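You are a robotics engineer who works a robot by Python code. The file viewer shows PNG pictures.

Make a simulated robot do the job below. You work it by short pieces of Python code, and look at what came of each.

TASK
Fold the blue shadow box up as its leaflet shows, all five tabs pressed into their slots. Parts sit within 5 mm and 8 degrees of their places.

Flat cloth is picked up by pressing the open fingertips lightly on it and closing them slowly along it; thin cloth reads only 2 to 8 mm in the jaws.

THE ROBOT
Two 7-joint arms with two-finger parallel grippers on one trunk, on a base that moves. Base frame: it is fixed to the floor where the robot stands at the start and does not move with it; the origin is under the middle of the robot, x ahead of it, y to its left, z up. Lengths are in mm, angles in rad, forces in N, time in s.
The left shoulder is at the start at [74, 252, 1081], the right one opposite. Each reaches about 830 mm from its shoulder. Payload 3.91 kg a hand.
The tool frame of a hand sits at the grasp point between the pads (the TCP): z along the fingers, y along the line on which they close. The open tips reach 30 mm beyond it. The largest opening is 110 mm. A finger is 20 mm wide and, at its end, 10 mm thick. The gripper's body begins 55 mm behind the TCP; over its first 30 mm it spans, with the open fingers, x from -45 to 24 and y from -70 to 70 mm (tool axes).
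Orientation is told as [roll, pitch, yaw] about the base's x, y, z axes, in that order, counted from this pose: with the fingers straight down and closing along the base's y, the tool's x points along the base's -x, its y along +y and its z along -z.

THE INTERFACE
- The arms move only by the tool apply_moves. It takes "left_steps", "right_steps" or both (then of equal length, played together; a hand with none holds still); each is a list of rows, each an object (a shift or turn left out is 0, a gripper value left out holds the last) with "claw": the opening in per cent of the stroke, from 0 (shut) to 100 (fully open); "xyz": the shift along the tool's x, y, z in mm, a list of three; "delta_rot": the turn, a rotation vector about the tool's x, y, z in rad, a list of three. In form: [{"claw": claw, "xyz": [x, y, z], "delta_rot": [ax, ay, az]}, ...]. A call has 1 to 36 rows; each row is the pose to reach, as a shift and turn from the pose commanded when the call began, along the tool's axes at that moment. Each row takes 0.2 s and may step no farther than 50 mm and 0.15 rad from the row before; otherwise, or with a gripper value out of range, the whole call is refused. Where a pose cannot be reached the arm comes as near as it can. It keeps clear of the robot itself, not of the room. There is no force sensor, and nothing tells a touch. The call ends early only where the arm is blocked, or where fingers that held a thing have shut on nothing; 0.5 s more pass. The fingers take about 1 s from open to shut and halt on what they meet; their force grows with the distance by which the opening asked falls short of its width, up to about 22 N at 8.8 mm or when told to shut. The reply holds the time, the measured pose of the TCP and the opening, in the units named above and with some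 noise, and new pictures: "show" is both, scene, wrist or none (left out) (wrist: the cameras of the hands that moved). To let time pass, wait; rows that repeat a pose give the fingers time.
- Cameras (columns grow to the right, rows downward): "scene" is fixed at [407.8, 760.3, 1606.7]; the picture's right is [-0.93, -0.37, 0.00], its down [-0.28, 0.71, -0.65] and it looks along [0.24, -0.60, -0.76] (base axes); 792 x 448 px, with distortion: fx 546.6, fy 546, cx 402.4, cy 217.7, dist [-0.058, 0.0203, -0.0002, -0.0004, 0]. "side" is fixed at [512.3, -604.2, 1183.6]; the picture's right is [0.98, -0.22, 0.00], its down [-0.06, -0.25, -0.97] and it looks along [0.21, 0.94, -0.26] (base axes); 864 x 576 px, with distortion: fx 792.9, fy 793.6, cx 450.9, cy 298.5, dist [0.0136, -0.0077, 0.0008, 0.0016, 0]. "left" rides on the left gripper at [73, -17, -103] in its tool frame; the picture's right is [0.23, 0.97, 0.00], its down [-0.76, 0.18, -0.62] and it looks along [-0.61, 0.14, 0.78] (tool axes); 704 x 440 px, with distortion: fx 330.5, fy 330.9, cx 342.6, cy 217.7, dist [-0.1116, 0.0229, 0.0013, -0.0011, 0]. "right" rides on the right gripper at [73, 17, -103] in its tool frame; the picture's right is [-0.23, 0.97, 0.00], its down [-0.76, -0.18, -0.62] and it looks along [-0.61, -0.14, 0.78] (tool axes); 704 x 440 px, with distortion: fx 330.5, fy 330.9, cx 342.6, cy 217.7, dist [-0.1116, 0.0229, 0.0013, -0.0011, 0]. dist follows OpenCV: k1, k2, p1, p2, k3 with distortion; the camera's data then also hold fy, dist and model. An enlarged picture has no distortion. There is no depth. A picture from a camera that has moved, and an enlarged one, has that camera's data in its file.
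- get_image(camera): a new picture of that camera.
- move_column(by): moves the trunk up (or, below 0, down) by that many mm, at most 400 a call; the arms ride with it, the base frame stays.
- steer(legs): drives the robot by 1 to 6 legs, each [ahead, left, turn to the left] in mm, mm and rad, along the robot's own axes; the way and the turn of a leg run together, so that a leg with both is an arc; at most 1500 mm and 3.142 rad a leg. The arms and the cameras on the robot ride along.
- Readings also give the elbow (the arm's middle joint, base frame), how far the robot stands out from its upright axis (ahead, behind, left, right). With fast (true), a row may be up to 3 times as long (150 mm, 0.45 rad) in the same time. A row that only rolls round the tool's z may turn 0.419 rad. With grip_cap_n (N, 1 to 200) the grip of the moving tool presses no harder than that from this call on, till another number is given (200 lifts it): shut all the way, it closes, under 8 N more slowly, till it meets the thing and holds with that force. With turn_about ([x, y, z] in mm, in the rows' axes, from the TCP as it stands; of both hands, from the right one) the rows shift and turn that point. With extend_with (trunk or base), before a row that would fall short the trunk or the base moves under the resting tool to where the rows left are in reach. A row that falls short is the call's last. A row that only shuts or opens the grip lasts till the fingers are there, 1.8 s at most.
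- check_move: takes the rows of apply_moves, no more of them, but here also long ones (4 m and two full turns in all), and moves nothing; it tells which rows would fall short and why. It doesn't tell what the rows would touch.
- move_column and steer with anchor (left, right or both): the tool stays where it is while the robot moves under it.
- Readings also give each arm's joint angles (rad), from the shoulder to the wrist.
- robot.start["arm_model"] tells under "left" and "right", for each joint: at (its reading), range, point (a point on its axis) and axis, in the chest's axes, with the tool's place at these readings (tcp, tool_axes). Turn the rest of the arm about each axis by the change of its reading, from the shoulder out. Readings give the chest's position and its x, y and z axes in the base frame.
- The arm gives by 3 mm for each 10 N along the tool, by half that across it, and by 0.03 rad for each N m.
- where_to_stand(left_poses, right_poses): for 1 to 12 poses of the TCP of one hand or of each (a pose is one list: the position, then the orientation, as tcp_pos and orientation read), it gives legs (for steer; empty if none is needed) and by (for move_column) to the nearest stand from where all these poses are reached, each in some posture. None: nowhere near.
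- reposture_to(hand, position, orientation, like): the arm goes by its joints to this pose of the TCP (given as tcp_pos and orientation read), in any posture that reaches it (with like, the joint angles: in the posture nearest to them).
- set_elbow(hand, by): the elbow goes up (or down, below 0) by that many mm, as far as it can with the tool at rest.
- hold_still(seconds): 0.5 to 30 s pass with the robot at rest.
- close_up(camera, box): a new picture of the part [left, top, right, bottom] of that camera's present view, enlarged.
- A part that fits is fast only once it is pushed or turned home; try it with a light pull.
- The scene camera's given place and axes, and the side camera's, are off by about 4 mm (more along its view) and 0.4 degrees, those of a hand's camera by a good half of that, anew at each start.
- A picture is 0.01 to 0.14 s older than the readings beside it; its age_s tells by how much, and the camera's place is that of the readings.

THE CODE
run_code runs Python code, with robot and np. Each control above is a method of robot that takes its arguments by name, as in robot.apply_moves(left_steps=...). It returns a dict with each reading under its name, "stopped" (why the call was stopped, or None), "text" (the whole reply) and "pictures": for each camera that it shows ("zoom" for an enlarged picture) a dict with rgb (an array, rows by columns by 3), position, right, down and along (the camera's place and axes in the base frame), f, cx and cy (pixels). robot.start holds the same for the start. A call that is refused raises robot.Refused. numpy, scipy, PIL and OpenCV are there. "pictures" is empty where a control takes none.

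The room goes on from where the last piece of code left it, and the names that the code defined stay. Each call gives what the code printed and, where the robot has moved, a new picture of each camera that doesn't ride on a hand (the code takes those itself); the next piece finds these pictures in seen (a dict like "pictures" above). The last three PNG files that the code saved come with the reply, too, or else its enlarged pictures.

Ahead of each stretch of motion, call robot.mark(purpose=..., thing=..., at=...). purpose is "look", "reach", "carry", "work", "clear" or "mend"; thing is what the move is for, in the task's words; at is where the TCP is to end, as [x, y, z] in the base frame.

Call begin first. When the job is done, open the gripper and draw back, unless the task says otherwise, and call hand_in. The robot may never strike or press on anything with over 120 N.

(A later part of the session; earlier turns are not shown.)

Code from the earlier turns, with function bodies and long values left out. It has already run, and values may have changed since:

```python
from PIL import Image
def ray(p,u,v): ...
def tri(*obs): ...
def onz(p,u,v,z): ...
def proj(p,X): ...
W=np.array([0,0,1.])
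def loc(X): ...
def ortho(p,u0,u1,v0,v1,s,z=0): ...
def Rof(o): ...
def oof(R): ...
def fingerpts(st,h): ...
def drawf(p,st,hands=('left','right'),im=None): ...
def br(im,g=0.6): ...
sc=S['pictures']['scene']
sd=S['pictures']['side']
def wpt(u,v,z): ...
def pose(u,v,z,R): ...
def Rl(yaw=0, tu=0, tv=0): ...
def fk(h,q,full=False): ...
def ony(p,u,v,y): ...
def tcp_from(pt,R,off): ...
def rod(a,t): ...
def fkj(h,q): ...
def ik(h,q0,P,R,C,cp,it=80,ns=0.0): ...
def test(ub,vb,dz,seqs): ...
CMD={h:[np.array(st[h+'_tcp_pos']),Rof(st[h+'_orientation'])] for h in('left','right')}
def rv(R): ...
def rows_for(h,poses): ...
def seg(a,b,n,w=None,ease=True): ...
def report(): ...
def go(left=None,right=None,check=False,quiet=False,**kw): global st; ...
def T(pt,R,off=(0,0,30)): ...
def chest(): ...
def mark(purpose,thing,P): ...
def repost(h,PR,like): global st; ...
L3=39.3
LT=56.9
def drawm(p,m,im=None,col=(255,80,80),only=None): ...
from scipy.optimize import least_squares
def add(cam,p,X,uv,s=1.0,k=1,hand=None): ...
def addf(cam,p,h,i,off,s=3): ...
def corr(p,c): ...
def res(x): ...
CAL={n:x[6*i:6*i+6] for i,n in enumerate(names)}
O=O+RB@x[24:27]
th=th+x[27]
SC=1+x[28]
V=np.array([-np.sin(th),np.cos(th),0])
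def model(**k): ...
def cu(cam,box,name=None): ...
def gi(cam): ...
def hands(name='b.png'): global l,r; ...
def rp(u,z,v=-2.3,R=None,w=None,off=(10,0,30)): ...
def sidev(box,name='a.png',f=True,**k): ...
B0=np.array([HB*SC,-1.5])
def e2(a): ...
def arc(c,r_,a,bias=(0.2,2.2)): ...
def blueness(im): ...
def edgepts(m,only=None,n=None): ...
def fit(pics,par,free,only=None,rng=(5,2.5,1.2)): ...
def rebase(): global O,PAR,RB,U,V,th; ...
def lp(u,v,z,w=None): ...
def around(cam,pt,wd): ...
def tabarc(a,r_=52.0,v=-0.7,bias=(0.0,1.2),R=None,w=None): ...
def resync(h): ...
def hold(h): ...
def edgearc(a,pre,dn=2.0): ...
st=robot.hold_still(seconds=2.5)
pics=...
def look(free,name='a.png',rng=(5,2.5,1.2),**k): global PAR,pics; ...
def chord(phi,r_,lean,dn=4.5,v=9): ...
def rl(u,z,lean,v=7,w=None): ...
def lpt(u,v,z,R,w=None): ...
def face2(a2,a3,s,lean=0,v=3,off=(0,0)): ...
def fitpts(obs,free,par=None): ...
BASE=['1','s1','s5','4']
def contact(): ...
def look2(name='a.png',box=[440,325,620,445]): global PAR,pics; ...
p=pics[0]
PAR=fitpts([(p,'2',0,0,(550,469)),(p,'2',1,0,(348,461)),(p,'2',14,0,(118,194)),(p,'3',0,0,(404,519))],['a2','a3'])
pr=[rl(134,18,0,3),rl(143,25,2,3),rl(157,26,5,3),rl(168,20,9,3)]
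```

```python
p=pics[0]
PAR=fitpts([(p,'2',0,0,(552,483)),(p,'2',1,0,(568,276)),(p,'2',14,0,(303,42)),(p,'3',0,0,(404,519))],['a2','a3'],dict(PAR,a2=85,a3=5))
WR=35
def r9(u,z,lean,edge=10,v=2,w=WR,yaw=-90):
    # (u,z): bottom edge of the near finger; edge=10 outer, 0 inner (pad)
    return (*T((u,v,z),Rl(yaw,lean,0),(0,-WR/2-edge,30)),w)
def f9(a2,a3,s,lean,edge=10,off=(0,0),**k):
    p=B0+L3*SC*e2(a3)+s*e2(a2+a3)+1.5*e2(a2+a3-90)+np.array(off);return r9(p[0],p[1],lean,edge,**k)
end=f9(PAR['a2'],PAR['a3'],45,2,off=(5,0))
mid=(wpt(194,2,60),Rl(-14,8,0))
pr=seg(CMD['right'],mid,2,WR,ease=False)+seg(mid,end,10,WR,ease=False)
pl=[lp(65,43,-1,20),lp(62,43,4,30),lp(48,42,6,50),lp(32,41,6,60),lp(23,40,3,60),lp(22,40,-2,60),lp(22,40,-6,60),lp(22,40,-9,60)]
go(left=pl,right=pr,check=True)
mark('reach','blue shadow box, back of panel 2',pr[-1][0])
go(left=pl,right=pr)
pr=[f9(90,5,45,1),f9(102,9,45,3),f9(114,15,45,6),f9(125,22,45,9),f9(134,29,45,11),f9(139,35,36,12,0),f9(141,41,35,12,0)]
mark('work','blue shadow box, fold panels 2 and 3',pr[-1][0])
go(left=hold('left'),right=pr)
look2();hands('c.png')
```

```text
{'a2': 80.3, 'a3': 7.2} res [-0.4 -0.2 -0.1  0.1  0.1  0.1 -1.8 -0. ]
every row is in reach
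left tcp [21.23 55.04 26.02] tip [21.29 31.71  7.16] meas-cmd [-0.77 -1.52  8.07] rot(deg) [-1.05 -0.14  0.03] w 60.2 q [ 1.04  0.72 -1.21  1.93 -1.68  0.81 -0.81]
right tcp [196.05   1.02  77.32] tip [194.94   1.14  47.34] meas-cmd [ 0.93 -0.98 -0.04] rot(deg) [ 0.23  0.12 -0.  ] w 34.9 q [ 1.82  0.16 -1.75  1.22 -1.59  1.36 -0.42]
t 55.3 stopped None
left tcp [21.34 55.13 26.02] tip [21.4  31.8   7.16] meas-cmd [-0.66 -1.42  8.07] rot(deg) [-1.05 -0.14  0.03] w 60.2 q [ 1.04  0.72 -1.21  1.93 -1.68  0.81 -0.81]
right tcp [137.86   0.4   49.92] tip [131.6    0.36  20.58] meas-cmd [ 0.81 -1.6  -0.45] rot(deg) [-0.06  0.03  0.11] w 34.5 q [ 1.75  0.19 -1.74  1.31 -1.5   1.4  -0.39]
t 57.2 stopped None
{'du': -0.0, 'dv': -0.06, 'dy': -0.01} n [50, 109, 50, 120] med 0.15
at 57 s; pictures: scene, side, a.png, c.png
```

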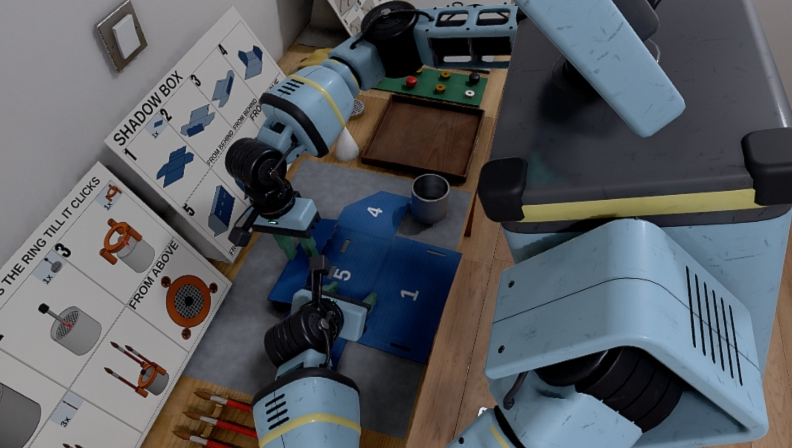

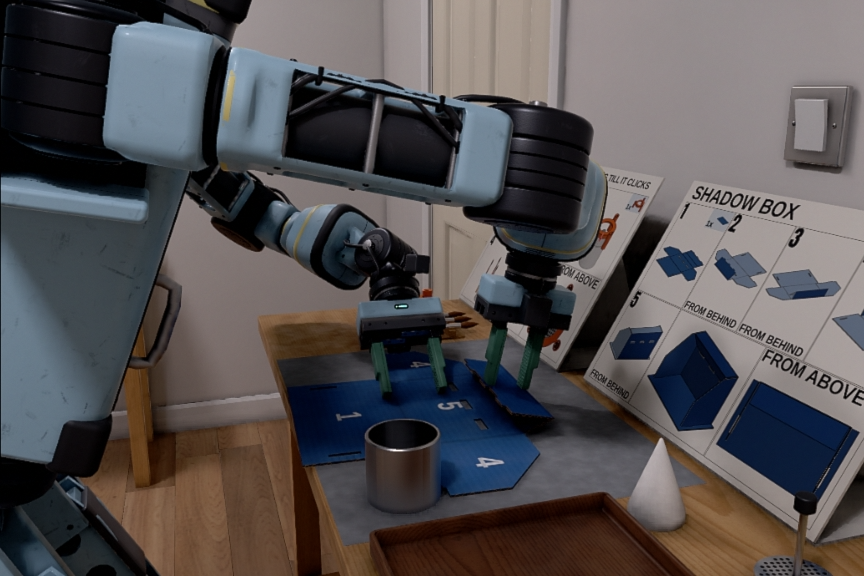

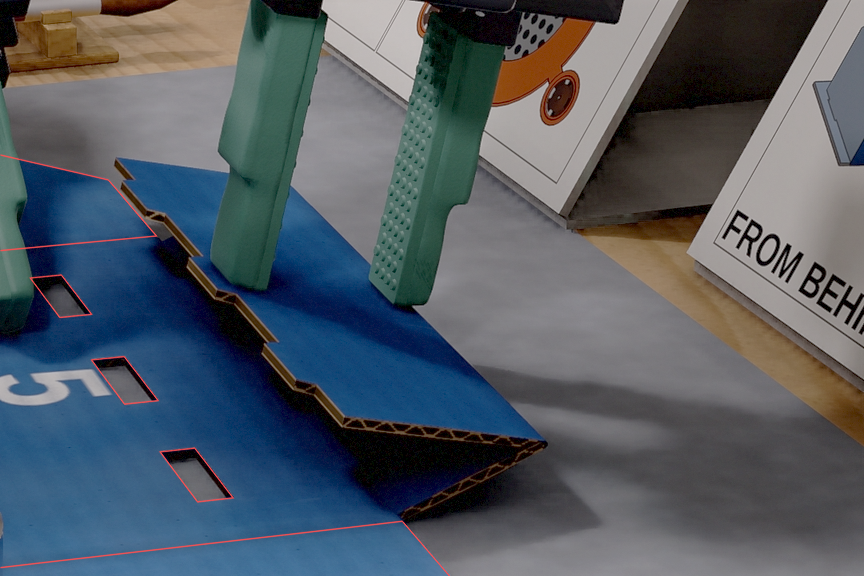

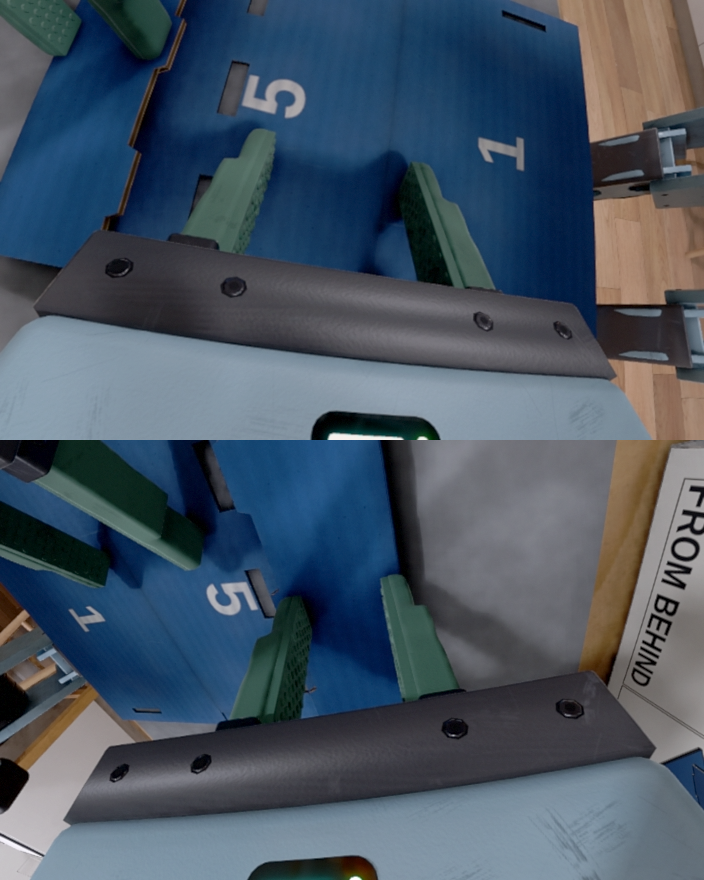

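```python
p=pics[0]
PAR=fitpts([(p,'2',0,0,(543,443)),(p,'2',1,0,(342,422)),(p,'2',14,0,(114,162)),(p,'3',0,0,(404,519))],['a2','a3'],dict(PAR,a2=145,a3=25))
def contact():
    P=np.array(st['right_tcp_pos']);R=Rof(st['right_orientation']);w=st['right_grip_width']/2
    A=B0+[PAR['du'],0]+L3*SC*e2(PAR['a3']);a=PAR['a2']+PAR['a3'];print('A',A,'tip',A+LT*SC*e2(a))
    for n,y in(('near outer',-w-10),('near pad',-w),('far pad',w),('far outer',w+10)):
        c=loc(P+R@np.array([0,y,30.]))[[0,2]];print(n,c,'s',round((c-A)@e2(a),1),'gap',round((c-A)@e2(a-90)-1.5,1))
contact()
Image.fromarray(drawf(p,st,im=drawm(p,model(side=-1,**PAR),only=['2','3']))).save('a.png')
```

```text
{'a2': 145.1, 'a3': 22.2} res [-0.3  0.4 -0.2 -0.1 -0.3 -0.  -1.8 -0. ]
A [155.46  13.43] tip [99.74 25.98]
near outer [104.95  26.26] s 52.1 gap -0.1
near pad [114.73  24.17] s 42.1 gap 0.0
far pad [148.47  16.98] s 7.6 gap 0.4
far outer [158.25  14.9 ] s -2.4 gap 0.5
at 57 s; pictures: a.png
```

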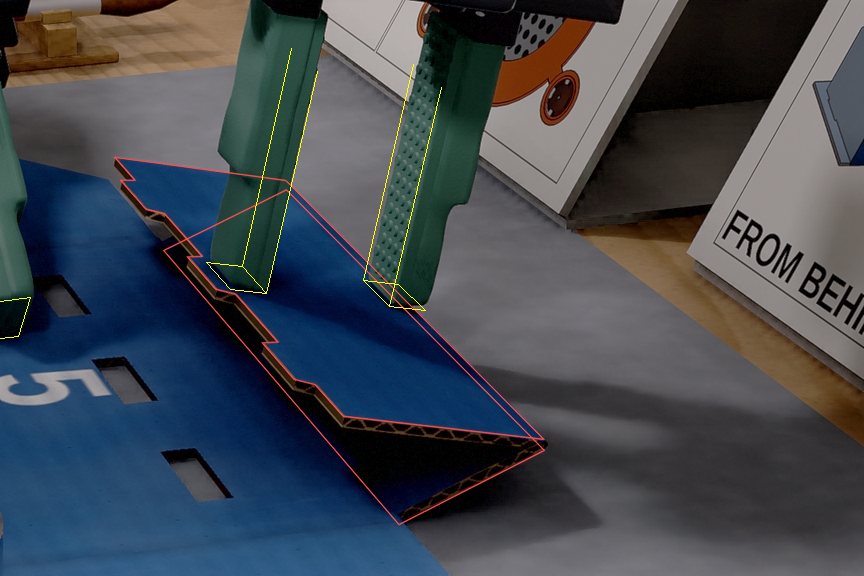

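```python
def g9(a3,ab,lean,s,w=None,pre=0,v=2,off=(0,0),dw=0):
    A=B0+L3*SC*e2(a3);p=A+s*e2(ab)+1.5*e2(ab-90)
    if w is None:w=(A-p)@e2(-lean)+1.5
    p=p-pre*e2(a3)+np.array(off)
    return (*T((p[0],v,p[1]),Rl(-90,lean,0),(0,-w/2,30)),w+dw)
pr=[g9(22,167.5,12,42,42),g9(22,167.5,13,42,49),g9(22,167.5,17,42,49),g9(22,168,22,42,49)]
pr+=[g9(22,168,22,42,pre=0.5),g9(26,169,21,42,pre=2),g9(33,171,19,42,pre=2.3),g9(41,173,17,42,pre=2.3),g9(48,175,15,42,pre=2)]
print([round(a[2],1) for a in pr])
mark('work','blue shadow box, fold panel 3',pr[-1][0])
go(left=hold('left'),right=pr)
look2();hands('c.png')
```

```text
[42, 49, 49, 49, np.float64(43.1), np.float64(43.1), np.float64(43.1), np.float64(43.1), np.float64(43.1)]
left tcp [23.75 55.32 25.12] tip [23.89 31.89  6.37] meas-cmd [ 1.75 -1.24  7.17] rot(deg) [-1.34 -0.22  0.17] w 60.2 q [ 1.04  0.72 -1.21  1.93 -1.68  0.81 -0.81]
right tcp [135.43   0.02  56.12] tip [128.1    0.05  27.03] meas-cmd [ 4.55 -1.98  1.23] rot(deg) [-0.   -0.85 -0.23] w 44.8 q [ 1.75  0.19 -1.72  1.29 -1.47  1.43 -0.39]
t 59.7 stopped None
{'du': -1.7, 'dv': 0.37, 'dy': -0.65} n [47, 106, 50, 120] med 0.16
at 60 s; pictures: scene, side, a.png, c.png
```

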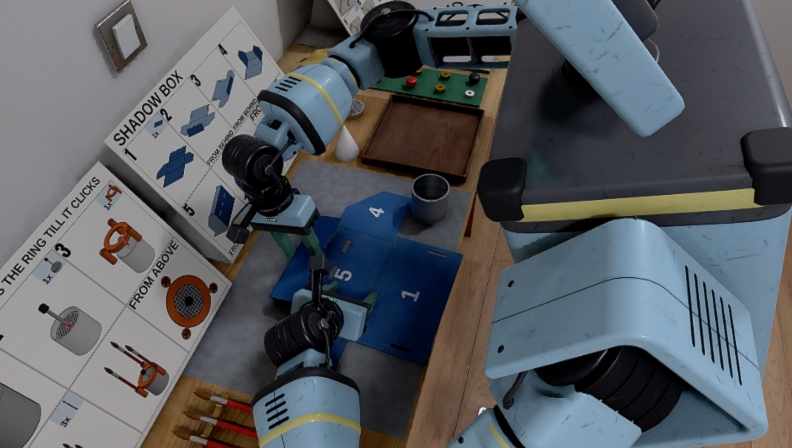

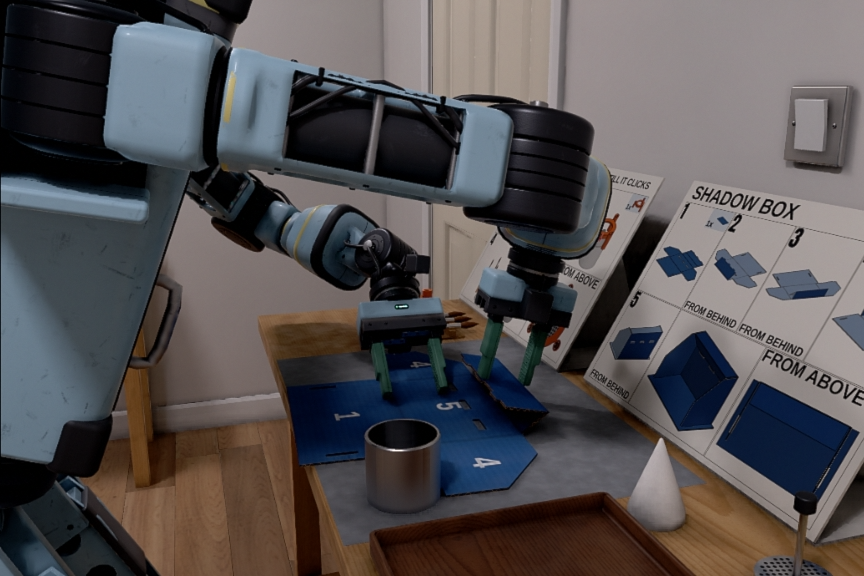

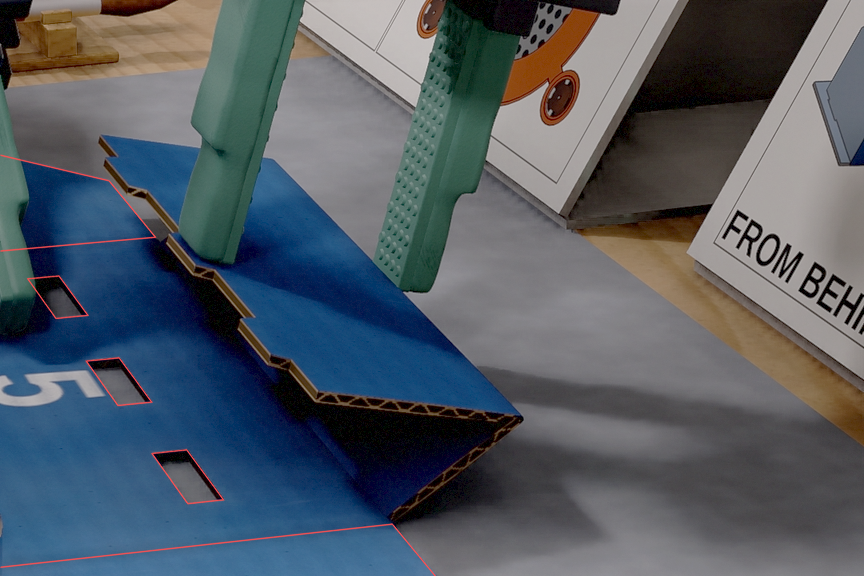

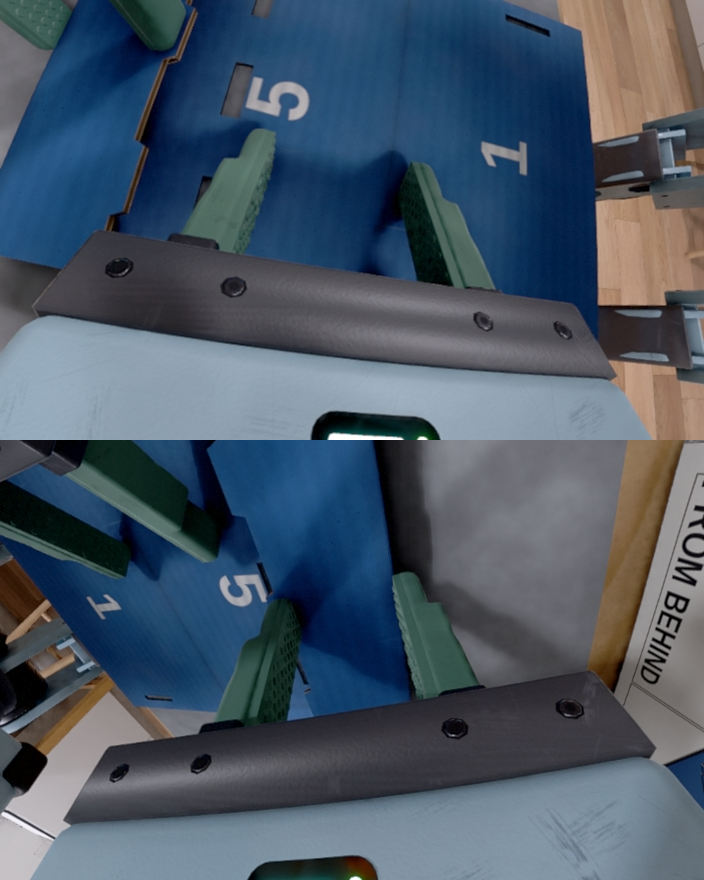

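```python
rebase();RH=Rl(90,0,50);p=pics[0]
PAR=fitpts([(p,'2',0,0,(519,418)),(p,'2',1,0,(314,397)),(p,'2',14,0,(100,139)),(p,'3',0,0,(393,521))],['a2','a3'],dict(PAR,a2=135,a3=35))
contact();report()
Image.fromarray(drawf(p,st,im=drawm(p,model(side=-1,**PAR),only=['2','3']))).save('a.png')
```

```text
{'a2': 132.8, 'a3': 34.7} res [-0.2  0.6  0.2 -0.1 -0.6  0.  -1.5  0.2]
A [151.38  20.95] tip [95.63 33.36]
near outer [98.38 34.95] s 54.8 gap 0.7
near pad [108.08  32.5 ] s 44.8 gap 0.4
far pad [151.52  21.55] s -0.0 gap -0.9
far outer [161.21  19.11] s -10.0 gap -1.2
left tcp [24.82 55.23 25.12] tip [25.23 31.81  6.37] meas-cmd [ 1.76 -1.22  7.17] rot(deg) [-1.33 -0.23  0.17] w 60.2 q [ 1.04  0.72 -1.21  1.93 -1.68  0.81 -0.81]
right tcp [137.13   1.21  56.12] tip [129.8    1.15  27.03] meas-cmd [ 4.57 -1.93  1.23] rot(deg) [ 0.01 -0.85 -0.23] w 44.8 q [ 1.75  0.19 -1.72  1.29 -1.47  1.43 -0.39]
t 59.7 stopped None
at 60 s; pictures: a.png
```

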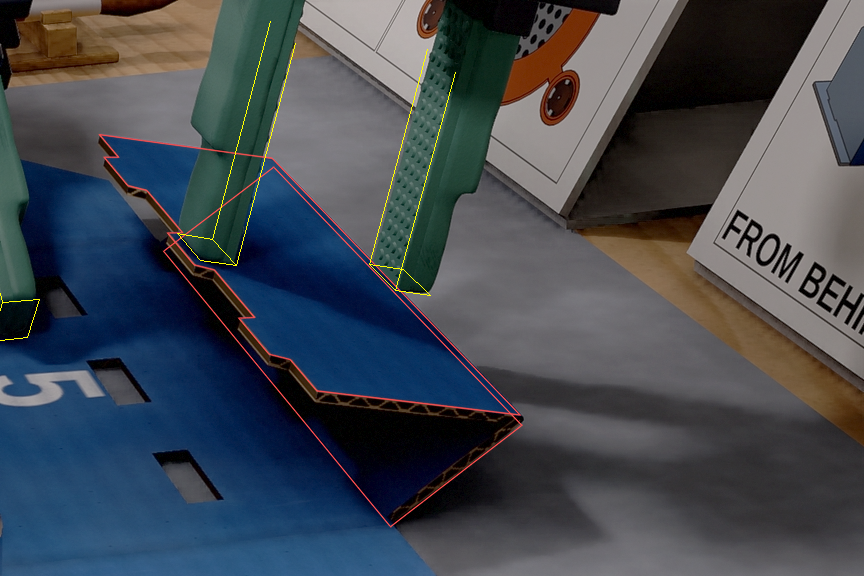

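```python
pr=[g9(34,171,17,44,45,off=(-1.5,0)),g9(34,177,20,44,45,off=(-1,0)),g9(38,183,20,43,off=(-1.5,0)),g9(46,189,19,43,off=(-2,0)),g9(55,196,16,43,off=(-2,0))]
print([round(a[2],1) for a in pr])
mark('work','blue shadow box, fold panel 3',pr[-1][0])
go(left=hold('left'),right=pr)
look2();hands('c.png')
```

```text
[45, 45, np.float64(41.7), np.float64(40.2), np.float64(38.8)]
left tcp [24.83 55.53 25.12] tip [25.24 32.11  6.37] meas-cmd [ 1.77 -0.92  7.17] rot(deg) [-1.33 -0.23  0.17] w 60.2 q [ 1.04  0.72 -1.21  1.93 -1.68  0.81 -0.81]
right tcp [129.19   0.3   46.42] tip [121.54   0.29  17.41] meas-cmd [ 4.47 -1.7   2.52] rot(deg) [-0.06 -1.22 -0.21] w 40.9 q [ 1.73  0.19 -1.73  1.31 -1.48  1.42 -0.38]
t 61.0 stopped None
{'du': -4.97, 'dv': 1.32, 'dy': -1.27} n [12, 57, 22, 47] med 0.19
at 61 s; pictures: scene, side, a.png, c.png
```

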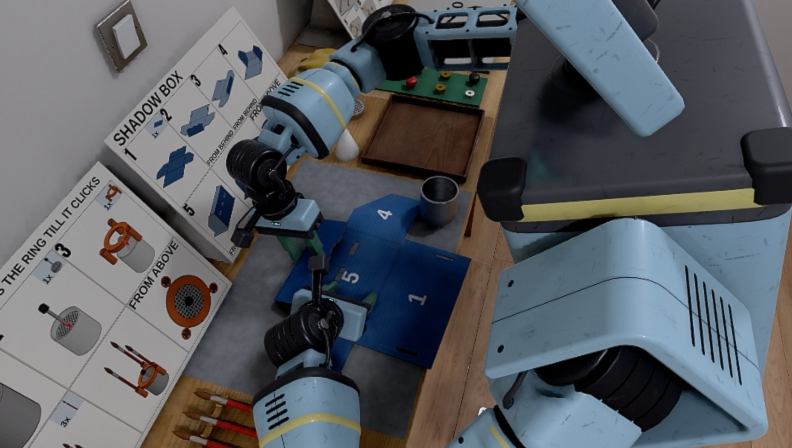

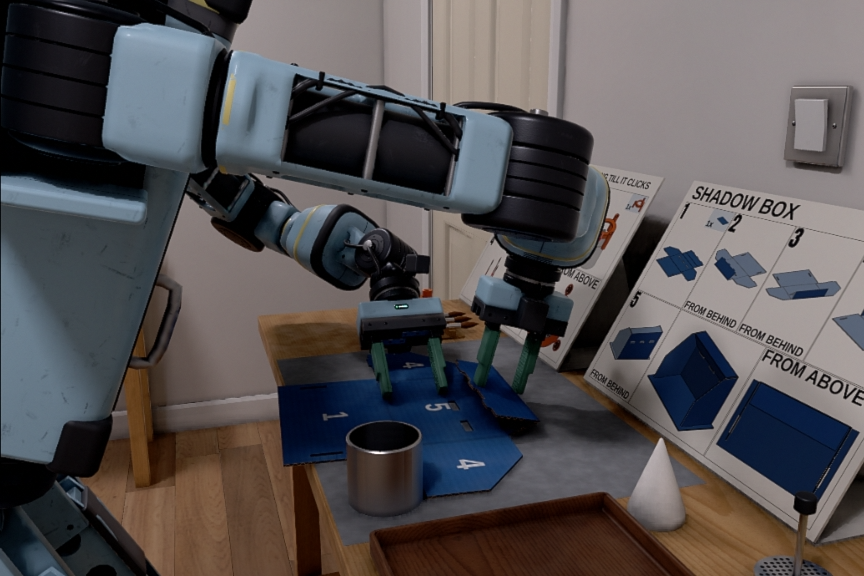

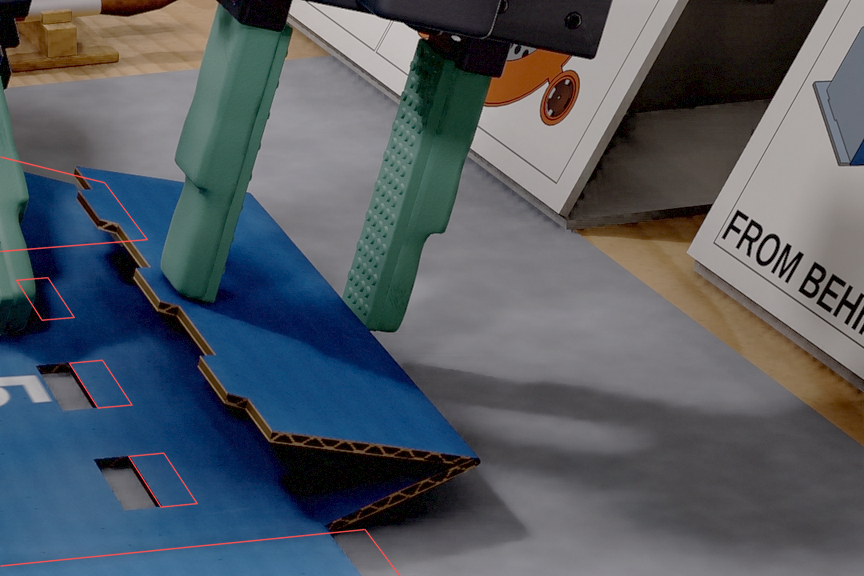

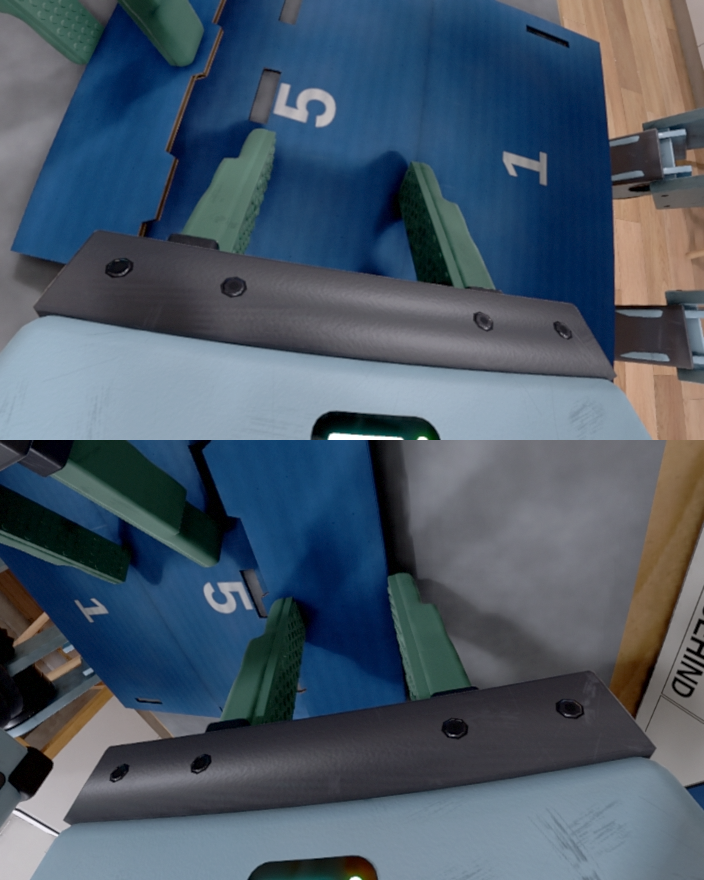

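```python
PAR.update(du=-12,dv=2,dy=-2.5)
PAR=fit(pics[:4],PAR,['du','dv','dy'],only=BASE,rng=(6,4,2,1.2))
rebase();RH=Rl(90,0,50);p=pics[0]
PAR=fitpts([(p,'2',0,0,(475,461)),(p,'2',1,0,(270,438)),(p,'2',14,0,(75,171)),(p,'3',0,0,(329,530))],['a2','a3'],dict(PAR,a2=145,a3=22))
contact();report()
Image.fromarray(drawf(p,st,im=drawm(p,model(side=-1,**PAR),only=['2','3']))).save('a.png')
Image.fromarray(drawm(pics[3],model(**PAR))).save('b.png')
def cupw(a,b): return tri((corr(sc,CAL['scene']),*a),(corr(sd,CAL['side']),*b))[0]
CUP0=cupw((430,186),(403,434));CUP=cupw((439.5,188.5),(384,436));print(CUP0,CUP,loc(CUP),O,np.degrees(th))
p=around('side',(155,-95,12),40,);Image.fromarray(br(p['rgb'],0.5)).save('c.png')
```

```text
{'du': -13.8, 'dv': 1.62, 'dy': -1.19} n [36, 109, 55, 120] med 0.17
{'a2': 147.2, 'a3': 20.0} res [-0.   0.4 -0.2 -0.3 -0.5  0.1 -1.1  0. ]
A [156.01  12.  ] tip [100.31  24.62]
near outer [105.95  25.18] s 51.7 gap 0.3
near pad [115.62  22.63] s 41.7 gap -0.1
far pad [155.16  12.19] s 0.9 gap -1.5
far outer [164.83   9.64] s -9.1 gap -1.9
left tcp [37.56 54.69 25.12] tip [38.45 31.28  6.37] meas-cmd [ 1.79 -0.88  7.17] rot(deg) [-1.33 -0.26  0.17] w 60.2 q [ 1.04  0.72 -1.21  1.93 -1.68  0.81 -0.81]
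right tcp [143.04   1.64  46.42] tip [135.39   1.48  17.41] meas-cmd [ 4.5  -1.61  2.52] rot(deg) [-0.03 -1.22 -0.21] w 40.9 q [ 1.73  0.19 -1.73  1.31 -1.48  1.42 -0.38]
t 61.0 stopped None
[620.95  84.89 865.4 ] [602.55  84.31 865.3 ] [ -37.34 -203.56   62.42] [636.7  288.43 802.88] 0.8946906227863215
at 61 s; pictures: a.png, b.png, c.png
```

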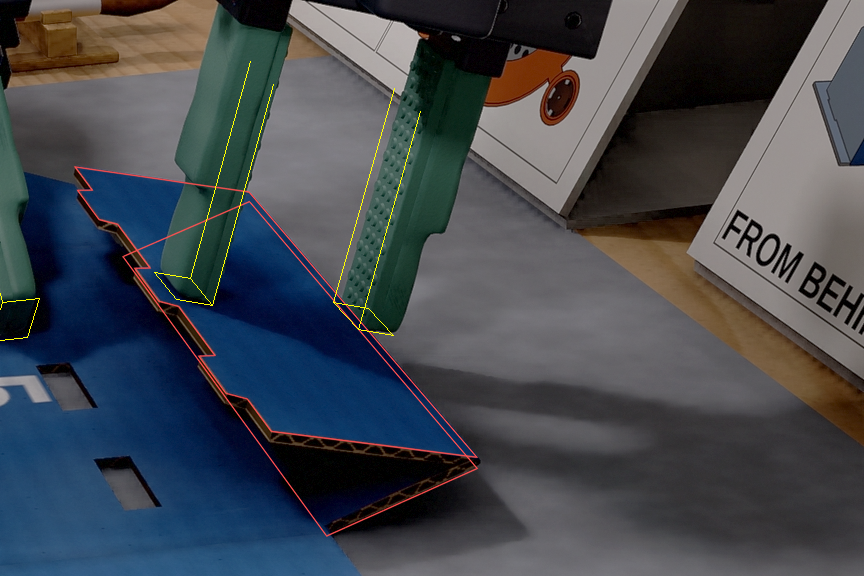

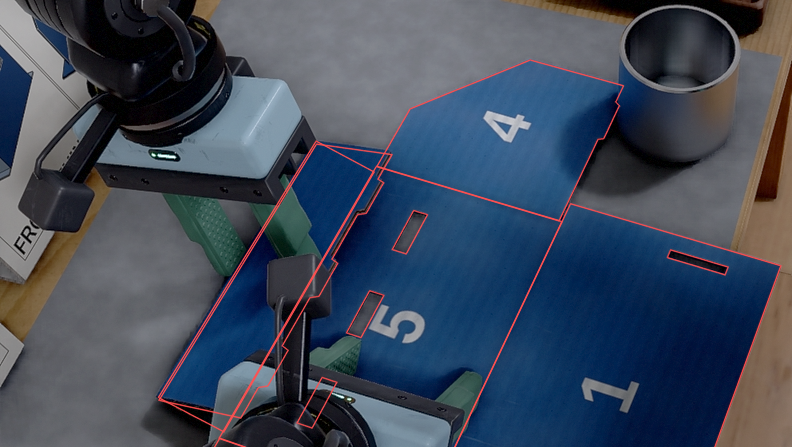

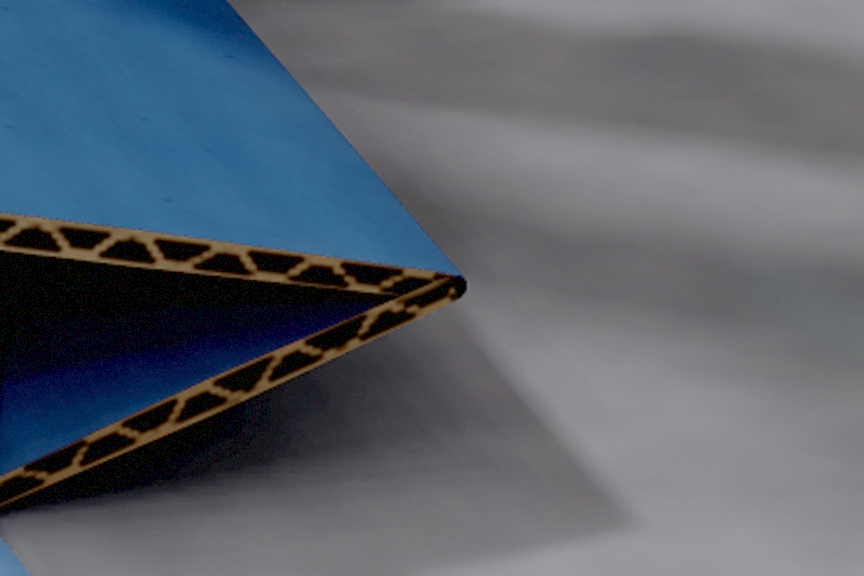

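```python
def n9(u,z,lean,w,v=2.5,yaw=-90): return (*T((u,v,z),Rl(yaw,lean,0),(0,-w/2,30)),w)
pr=[n9(110.5,21.5,16,45),n9(110.5,22,16,51),n9(111,22.5,16,53),n9(111.5,22.5,20,53),n9(112,23,23,53)]
mark('mend','blue shadow box, back of panel 3',pr[-1][0])
go(left=hold('left'),right=pr)
look2();hands('c.png')
RS=rod(V,np.radians(-4))@RH
pl=[lpt(34,40,0,RH,60),lpt(26,39,12,RH,80),lpt(0,35,20,RS,110),lpt(-35,28,22,RS,110),lpt(-65,22,20,RS,110),lpt(-80,19,12,RS,110),lpt(-81,18,3,RS,110),lpt(-80,18,-2.5,RS,110)]
go(left=pl,check=True)
```

```text
left tcp [37.26 54.8  25.12] tip [38.15 31.43  6.33] meas-cmd [ 1.49 -0.78  7.17] rot(deg) [-1.21 -0.26  0.17] w 60.2 q [ 1.04  0.72 -1.21  1.92 -1.68  0.81 -0.81]
right tcp [147.12  -0.03  38.92] tip [135.27   0.11  11.36] meas-cmd [-1.   -2.53 -1.34] rot(deg) [0.29 0.26 0.01] w 54.1 q [ 1.69  0.14 -1.7   1.12 -1.37  1.5  -0.51]
t 62.4 stopped None
{'du': -0.07, 'dv': -0.01, 'dy': -0.02} n [37, 100, 52, 119] med 0.19
every row is in reach
at 62 s; pictures: scene, side, a.png, c.png
```

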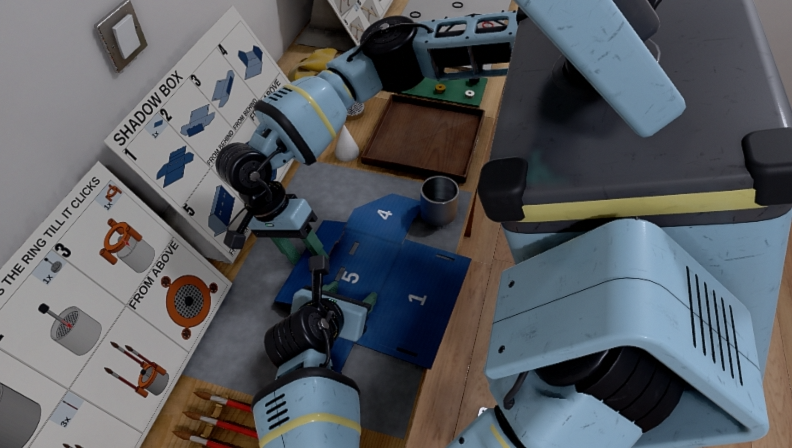

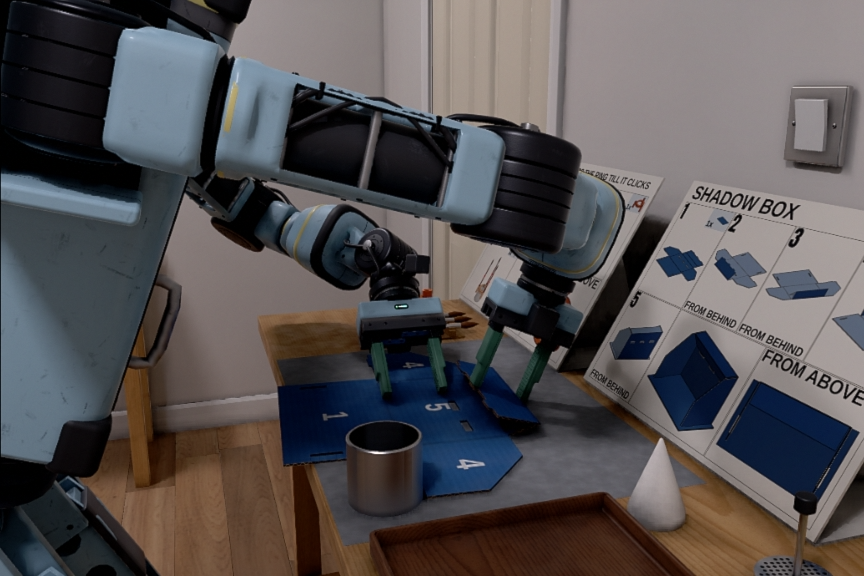

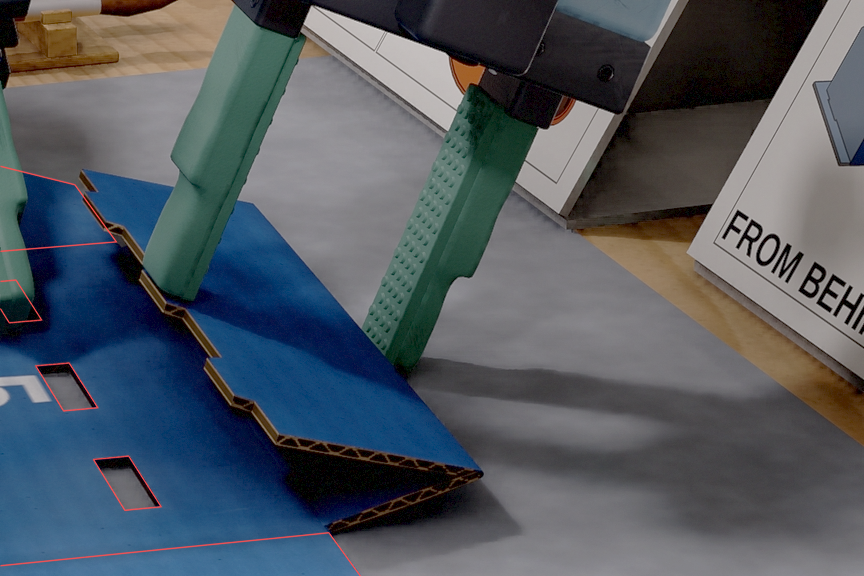

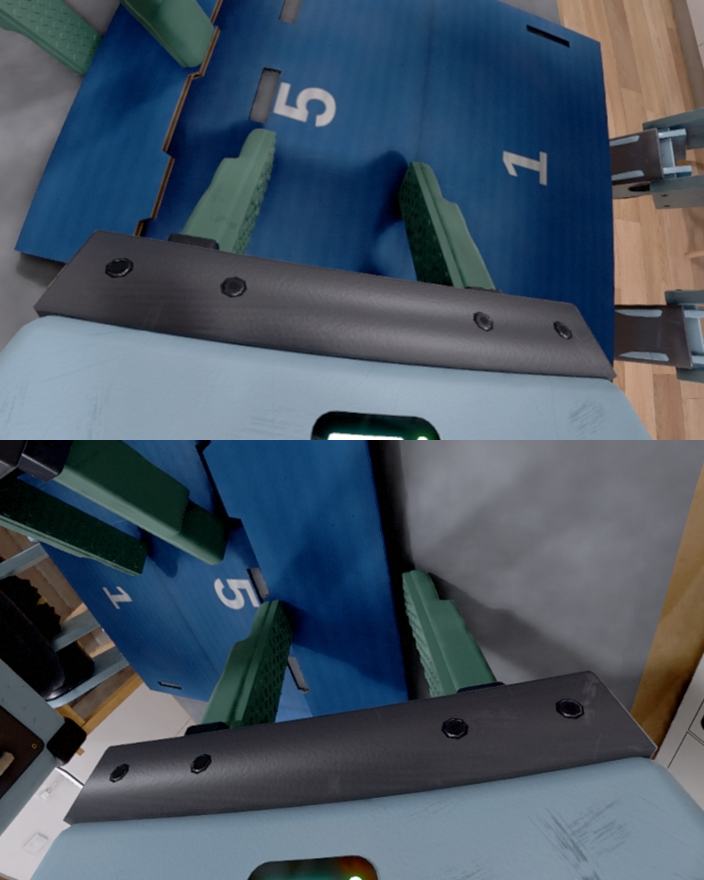

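```python
p=pics[0]
PAR=fitpts([(p,'2',0,0,(479,473)),(p,'2',1,0,(277,440)),(p,'2',14,0,(80,174)),(p,'3',0,0,(329,530))],['a2','a3'],dict(PAR,a2=145,a3=22));contact()
def yw(a): return rod(W,np.radians(a))@RS
pl+=[lpt(-76,16,-2.5,yw(0.4)),lpt(-73,10,-2.5,yw(1.8)),lpt(-71,4,-2.5,yw(3.6))]
mark('mend','blue shadow box, front edge of panel 1',pl[-1][0])
go(left=pl,right=hold('right'))
PAR.update(du=4,dv=-6,dy=3)
look2();hands('c.png');Image.fromarray(drawm(pics[3],model(**PAR))).save('b.png')
```

```text
{'a2': 149.4, 'a3': 15.2} res [-0.2  0.4 -0.4 -0.1 -0.3 -0.1 -1.2  0.1]
A [156.95   8.82] tip [101.9   24.05]
near outer [101.23  25.99] s 58.3 gap 0.2
near pad [110.42  22.04] s 48.4 gap -1.2
far pad [160.12   0.67] s -5.2 gap -8.5
far outer [169.31  -3.28] s -15.1 gap -9.9
left tcp [-73.45  22.82  24.82] tip [-70.98  -0.01   5.51] meas-cmd [0.46 2.42 0.44] rot(deg) [ 0.11  0.49 -0.37] w 110.0 q [ 0.82  0.76 -1.25  2.26 -2.23  0.79 -0.42]
right tcp [148.65   2.05  41.02] tip [136.86   2.19  13.43] meas-cmd [ 0.53 -0.45  0.76] rot(deg) [0.29 0.15 0.01] w 53.7 q [ 1.69  0.14 -1.7   1.12 -1.37  1.5  -0.5 ]
t 64.8 stopped None
{'du': 5.44, 'dv': -5.72, 'dy': 2.62} n [48, 90, 60, 132] med 0.3
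at 65 s; pictures: scene, side, a.png, c.png, b.png
```

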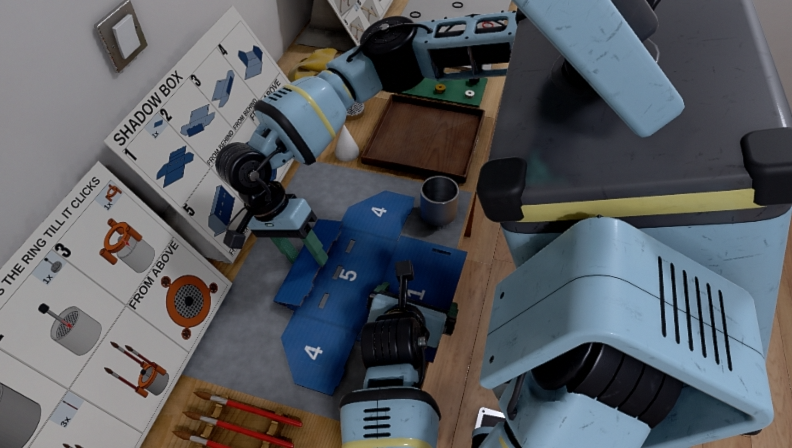

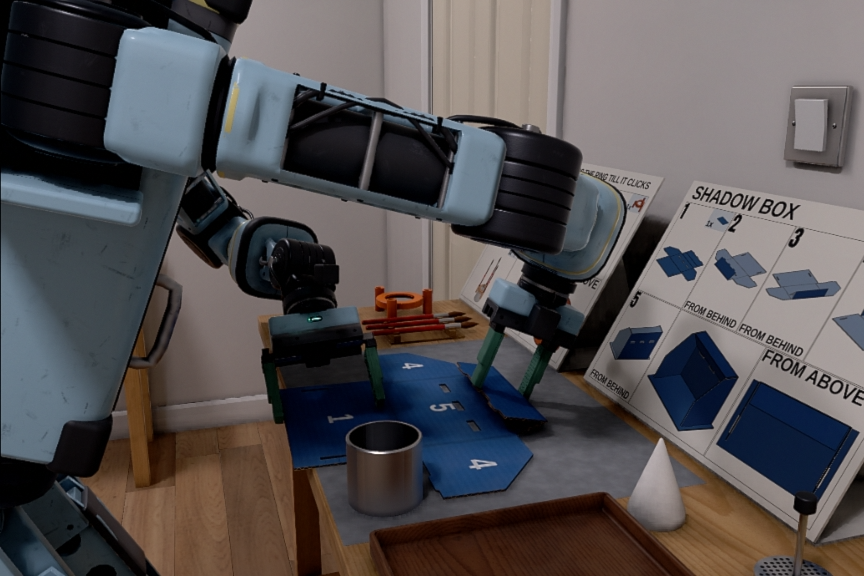

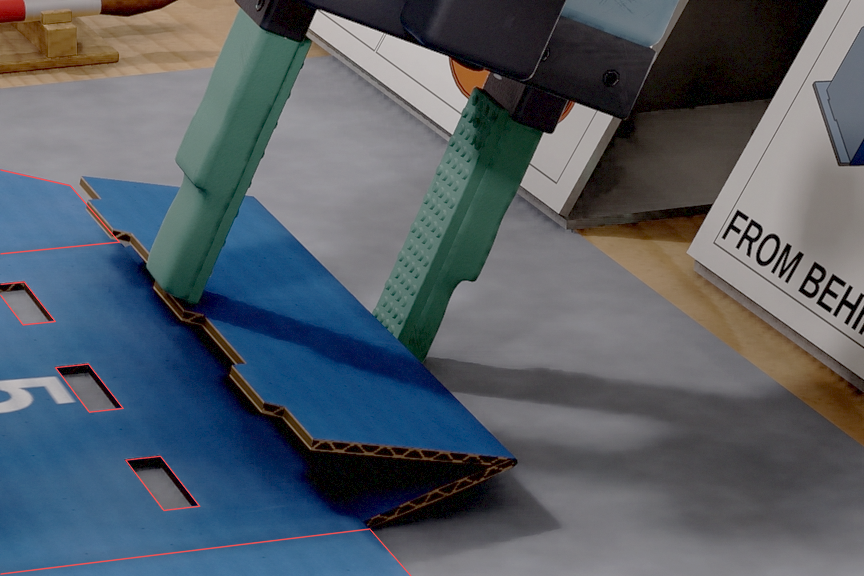

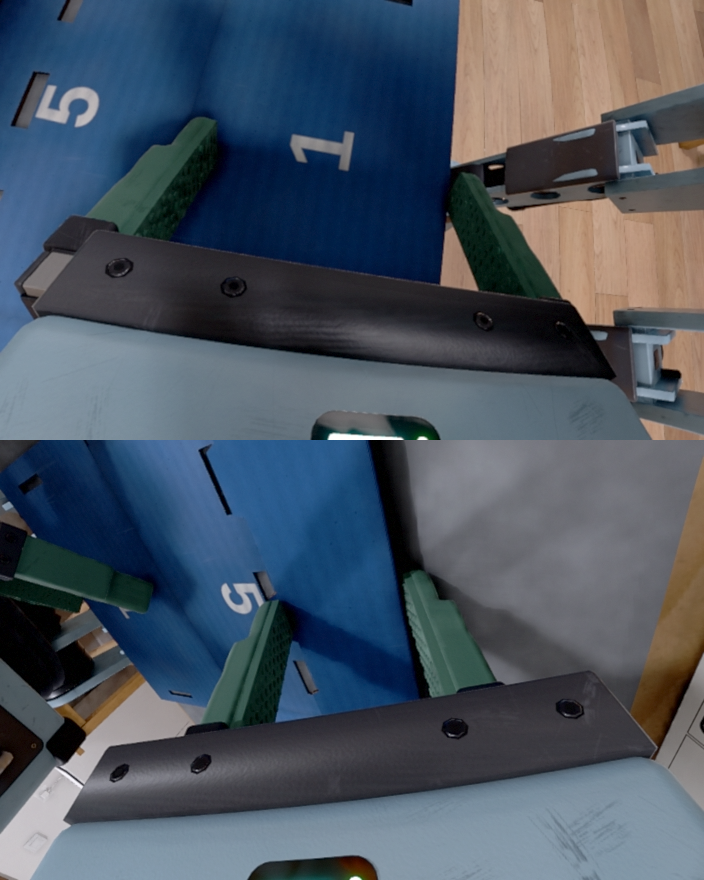

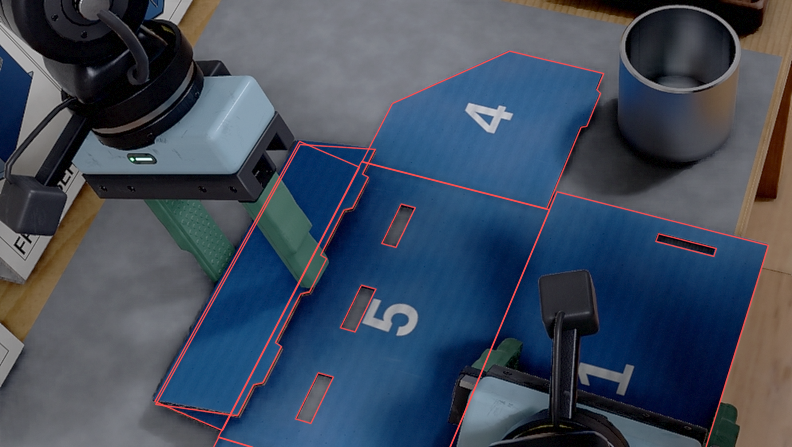

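```python
fit(pics[:4],PAR,['du','dv','dy','dz','a5'],only=BASE)
rebase();RH=Rl(90,0,50);RS=rod(V,np.radians(-4))@RH;p=pics[0]
PAR=fitpts([(p,'2',0,0,(513,461)),(p,'2',1,0,(311,446)),(p,'2',14,0,(80,181)),(p,'3',0,0,(367,524))],['a2','a3'],dict(PAR,a2=145,a3=22));contact();report()
Image.fromarray(drawf(p,st,im=drawm(p,model(side=-1,**PAR),only=['2','3']))).save('a.png')
p=around('side',(-50,-30,0),260);Image.fromarray(drawm(p,model(**PAR))).save('b.png')
p=around('right',(130,0,15),260);Image.fromarray(br(p['rgb'],0.55)).save('c.png')
```

```text
{'du': 5.29, 'dv': -5.74, 'dy': 2.62, 'dz': 0.81, 'a5': -0.21} n [47, 91, 61, 132] med 0.19
{'a2': 150.9, 'a3': 17.7} res [ 0.   0.2  0.  -0.2 -0.5  0.1 -0.8  0.6]
A [156.52  10.52] tip [100.53  21.8 ]
near outer [97.77 27.92] s 61.0 gap 4.0
near pad [106.96  23.99] s 51.2 gap 1.9
far pad [156.29   2.88] s -1.3 gap -9.0
far outer [165.47  -1.05] s -11.1 gap -11.1
left tcp [-77.53  32.14  24.82] tip [-76.1    9.22   5.51] meas-cmd [0.57 2.4  0.44] rot(deg) [ 0.13  0.49 -0.37] w 110.0 q [ 0.82  0.76 -1.25  2.26 -2.23  0.79 -0.42]
right tcp [143.39   1.24  41.02] tip [131.62   1.92  13.43] meas-cmd [ 0.51 -0.47  0.76] rot(deg) [0.29 0.13 0.01] w 53.7 q [ 1.69  0.14 -1.7   1.12 -1.37  1.5  -0.5 ]
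t 64.8 stopped None
at 65 s; pictures: a.png, b.png, c.png
```

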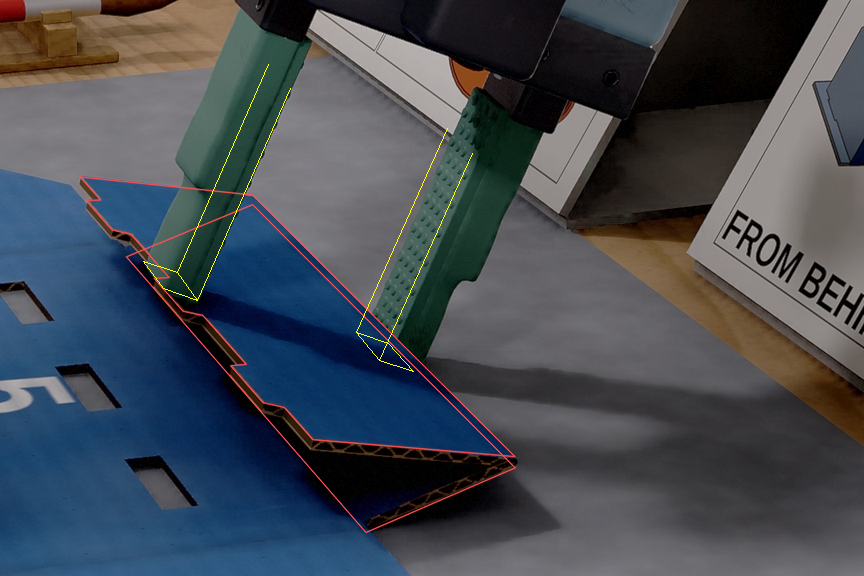

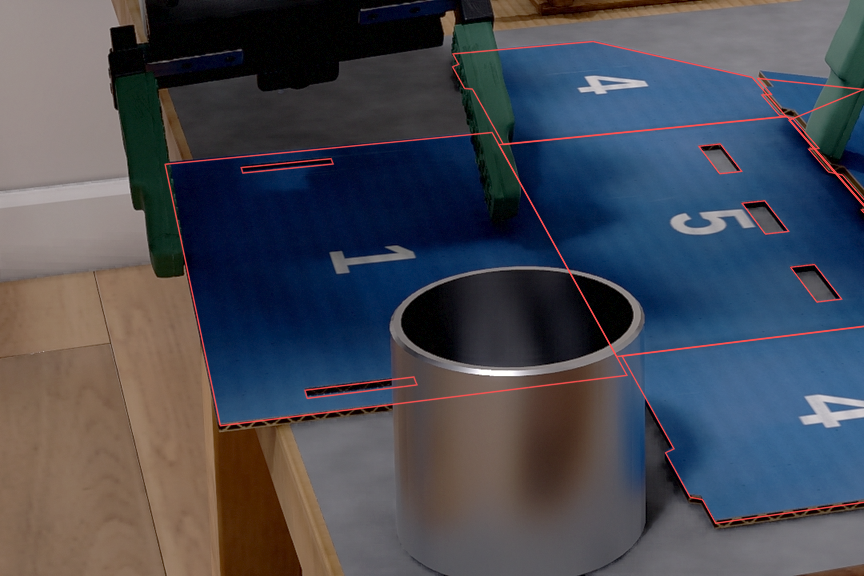

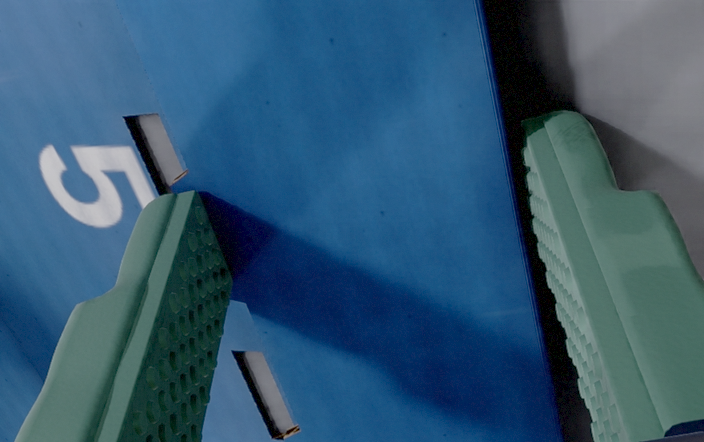

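```python
def h9(a3,lean,d,w,off=(0,0),v=2):
    F=B0+L3*SC*e2(a3)+1.5*e2(-lean)-d*e2(90-lean)+np.array(off)
    return (*T((F[0],v,F[1]),Rl(-90,lean,0),(0,w/2,30)),w)
pl=[lpt(-76.5,15,-5,RS),lpt(-76.3,15,-7.5,RS)]
pr=[h9(18,24,8.3,49,(0,0)),h9(20,27,8.7,45,(-2,0)),h9(25,31,10,43.5,(-3,0)),h9(32,33,12,42.5,(-3,0)),h9(39,33,15,41.5,(-3,0)),h9(45,32,17,40.5,(-3,0))]
go(right=pr,check=True)
mark('work','blue shadow box, fold panel 3',pr[-1][0])
go(left=pl,right=pr)
look2();hands('c.png')
```

```text
every row is in reach
left tcp [-79.67  31.47  22.12] tip [-78.3    8.34   3.05] meas-cmd [-1.49 -0.09  2.74] rot(deg) [-0.4  -0.47 -0.33] w 110.0 q [ 0.84  0.77 -1.28  2.25 -2.23  0.76 -0.45]
right tcp [136.78  -0.36  46.62] tip [121.    -0.24  21.1 ] meas-cmd [ 1.96 -2.36 -0.74] rot(deg) [ 0.17 -0.26 -0.14] w 41.8 q [ 1.67  0.09 -1.67  0.99 -1.28  1.64 -0.62]
t 66.5 stopped None
{'du': -1.52, 'dv': -0.46, 'dy': -0.08} n [43, 83, 56, 134] med 0.29
at 66 s; pictures: scene, side, a.png, c.png
```

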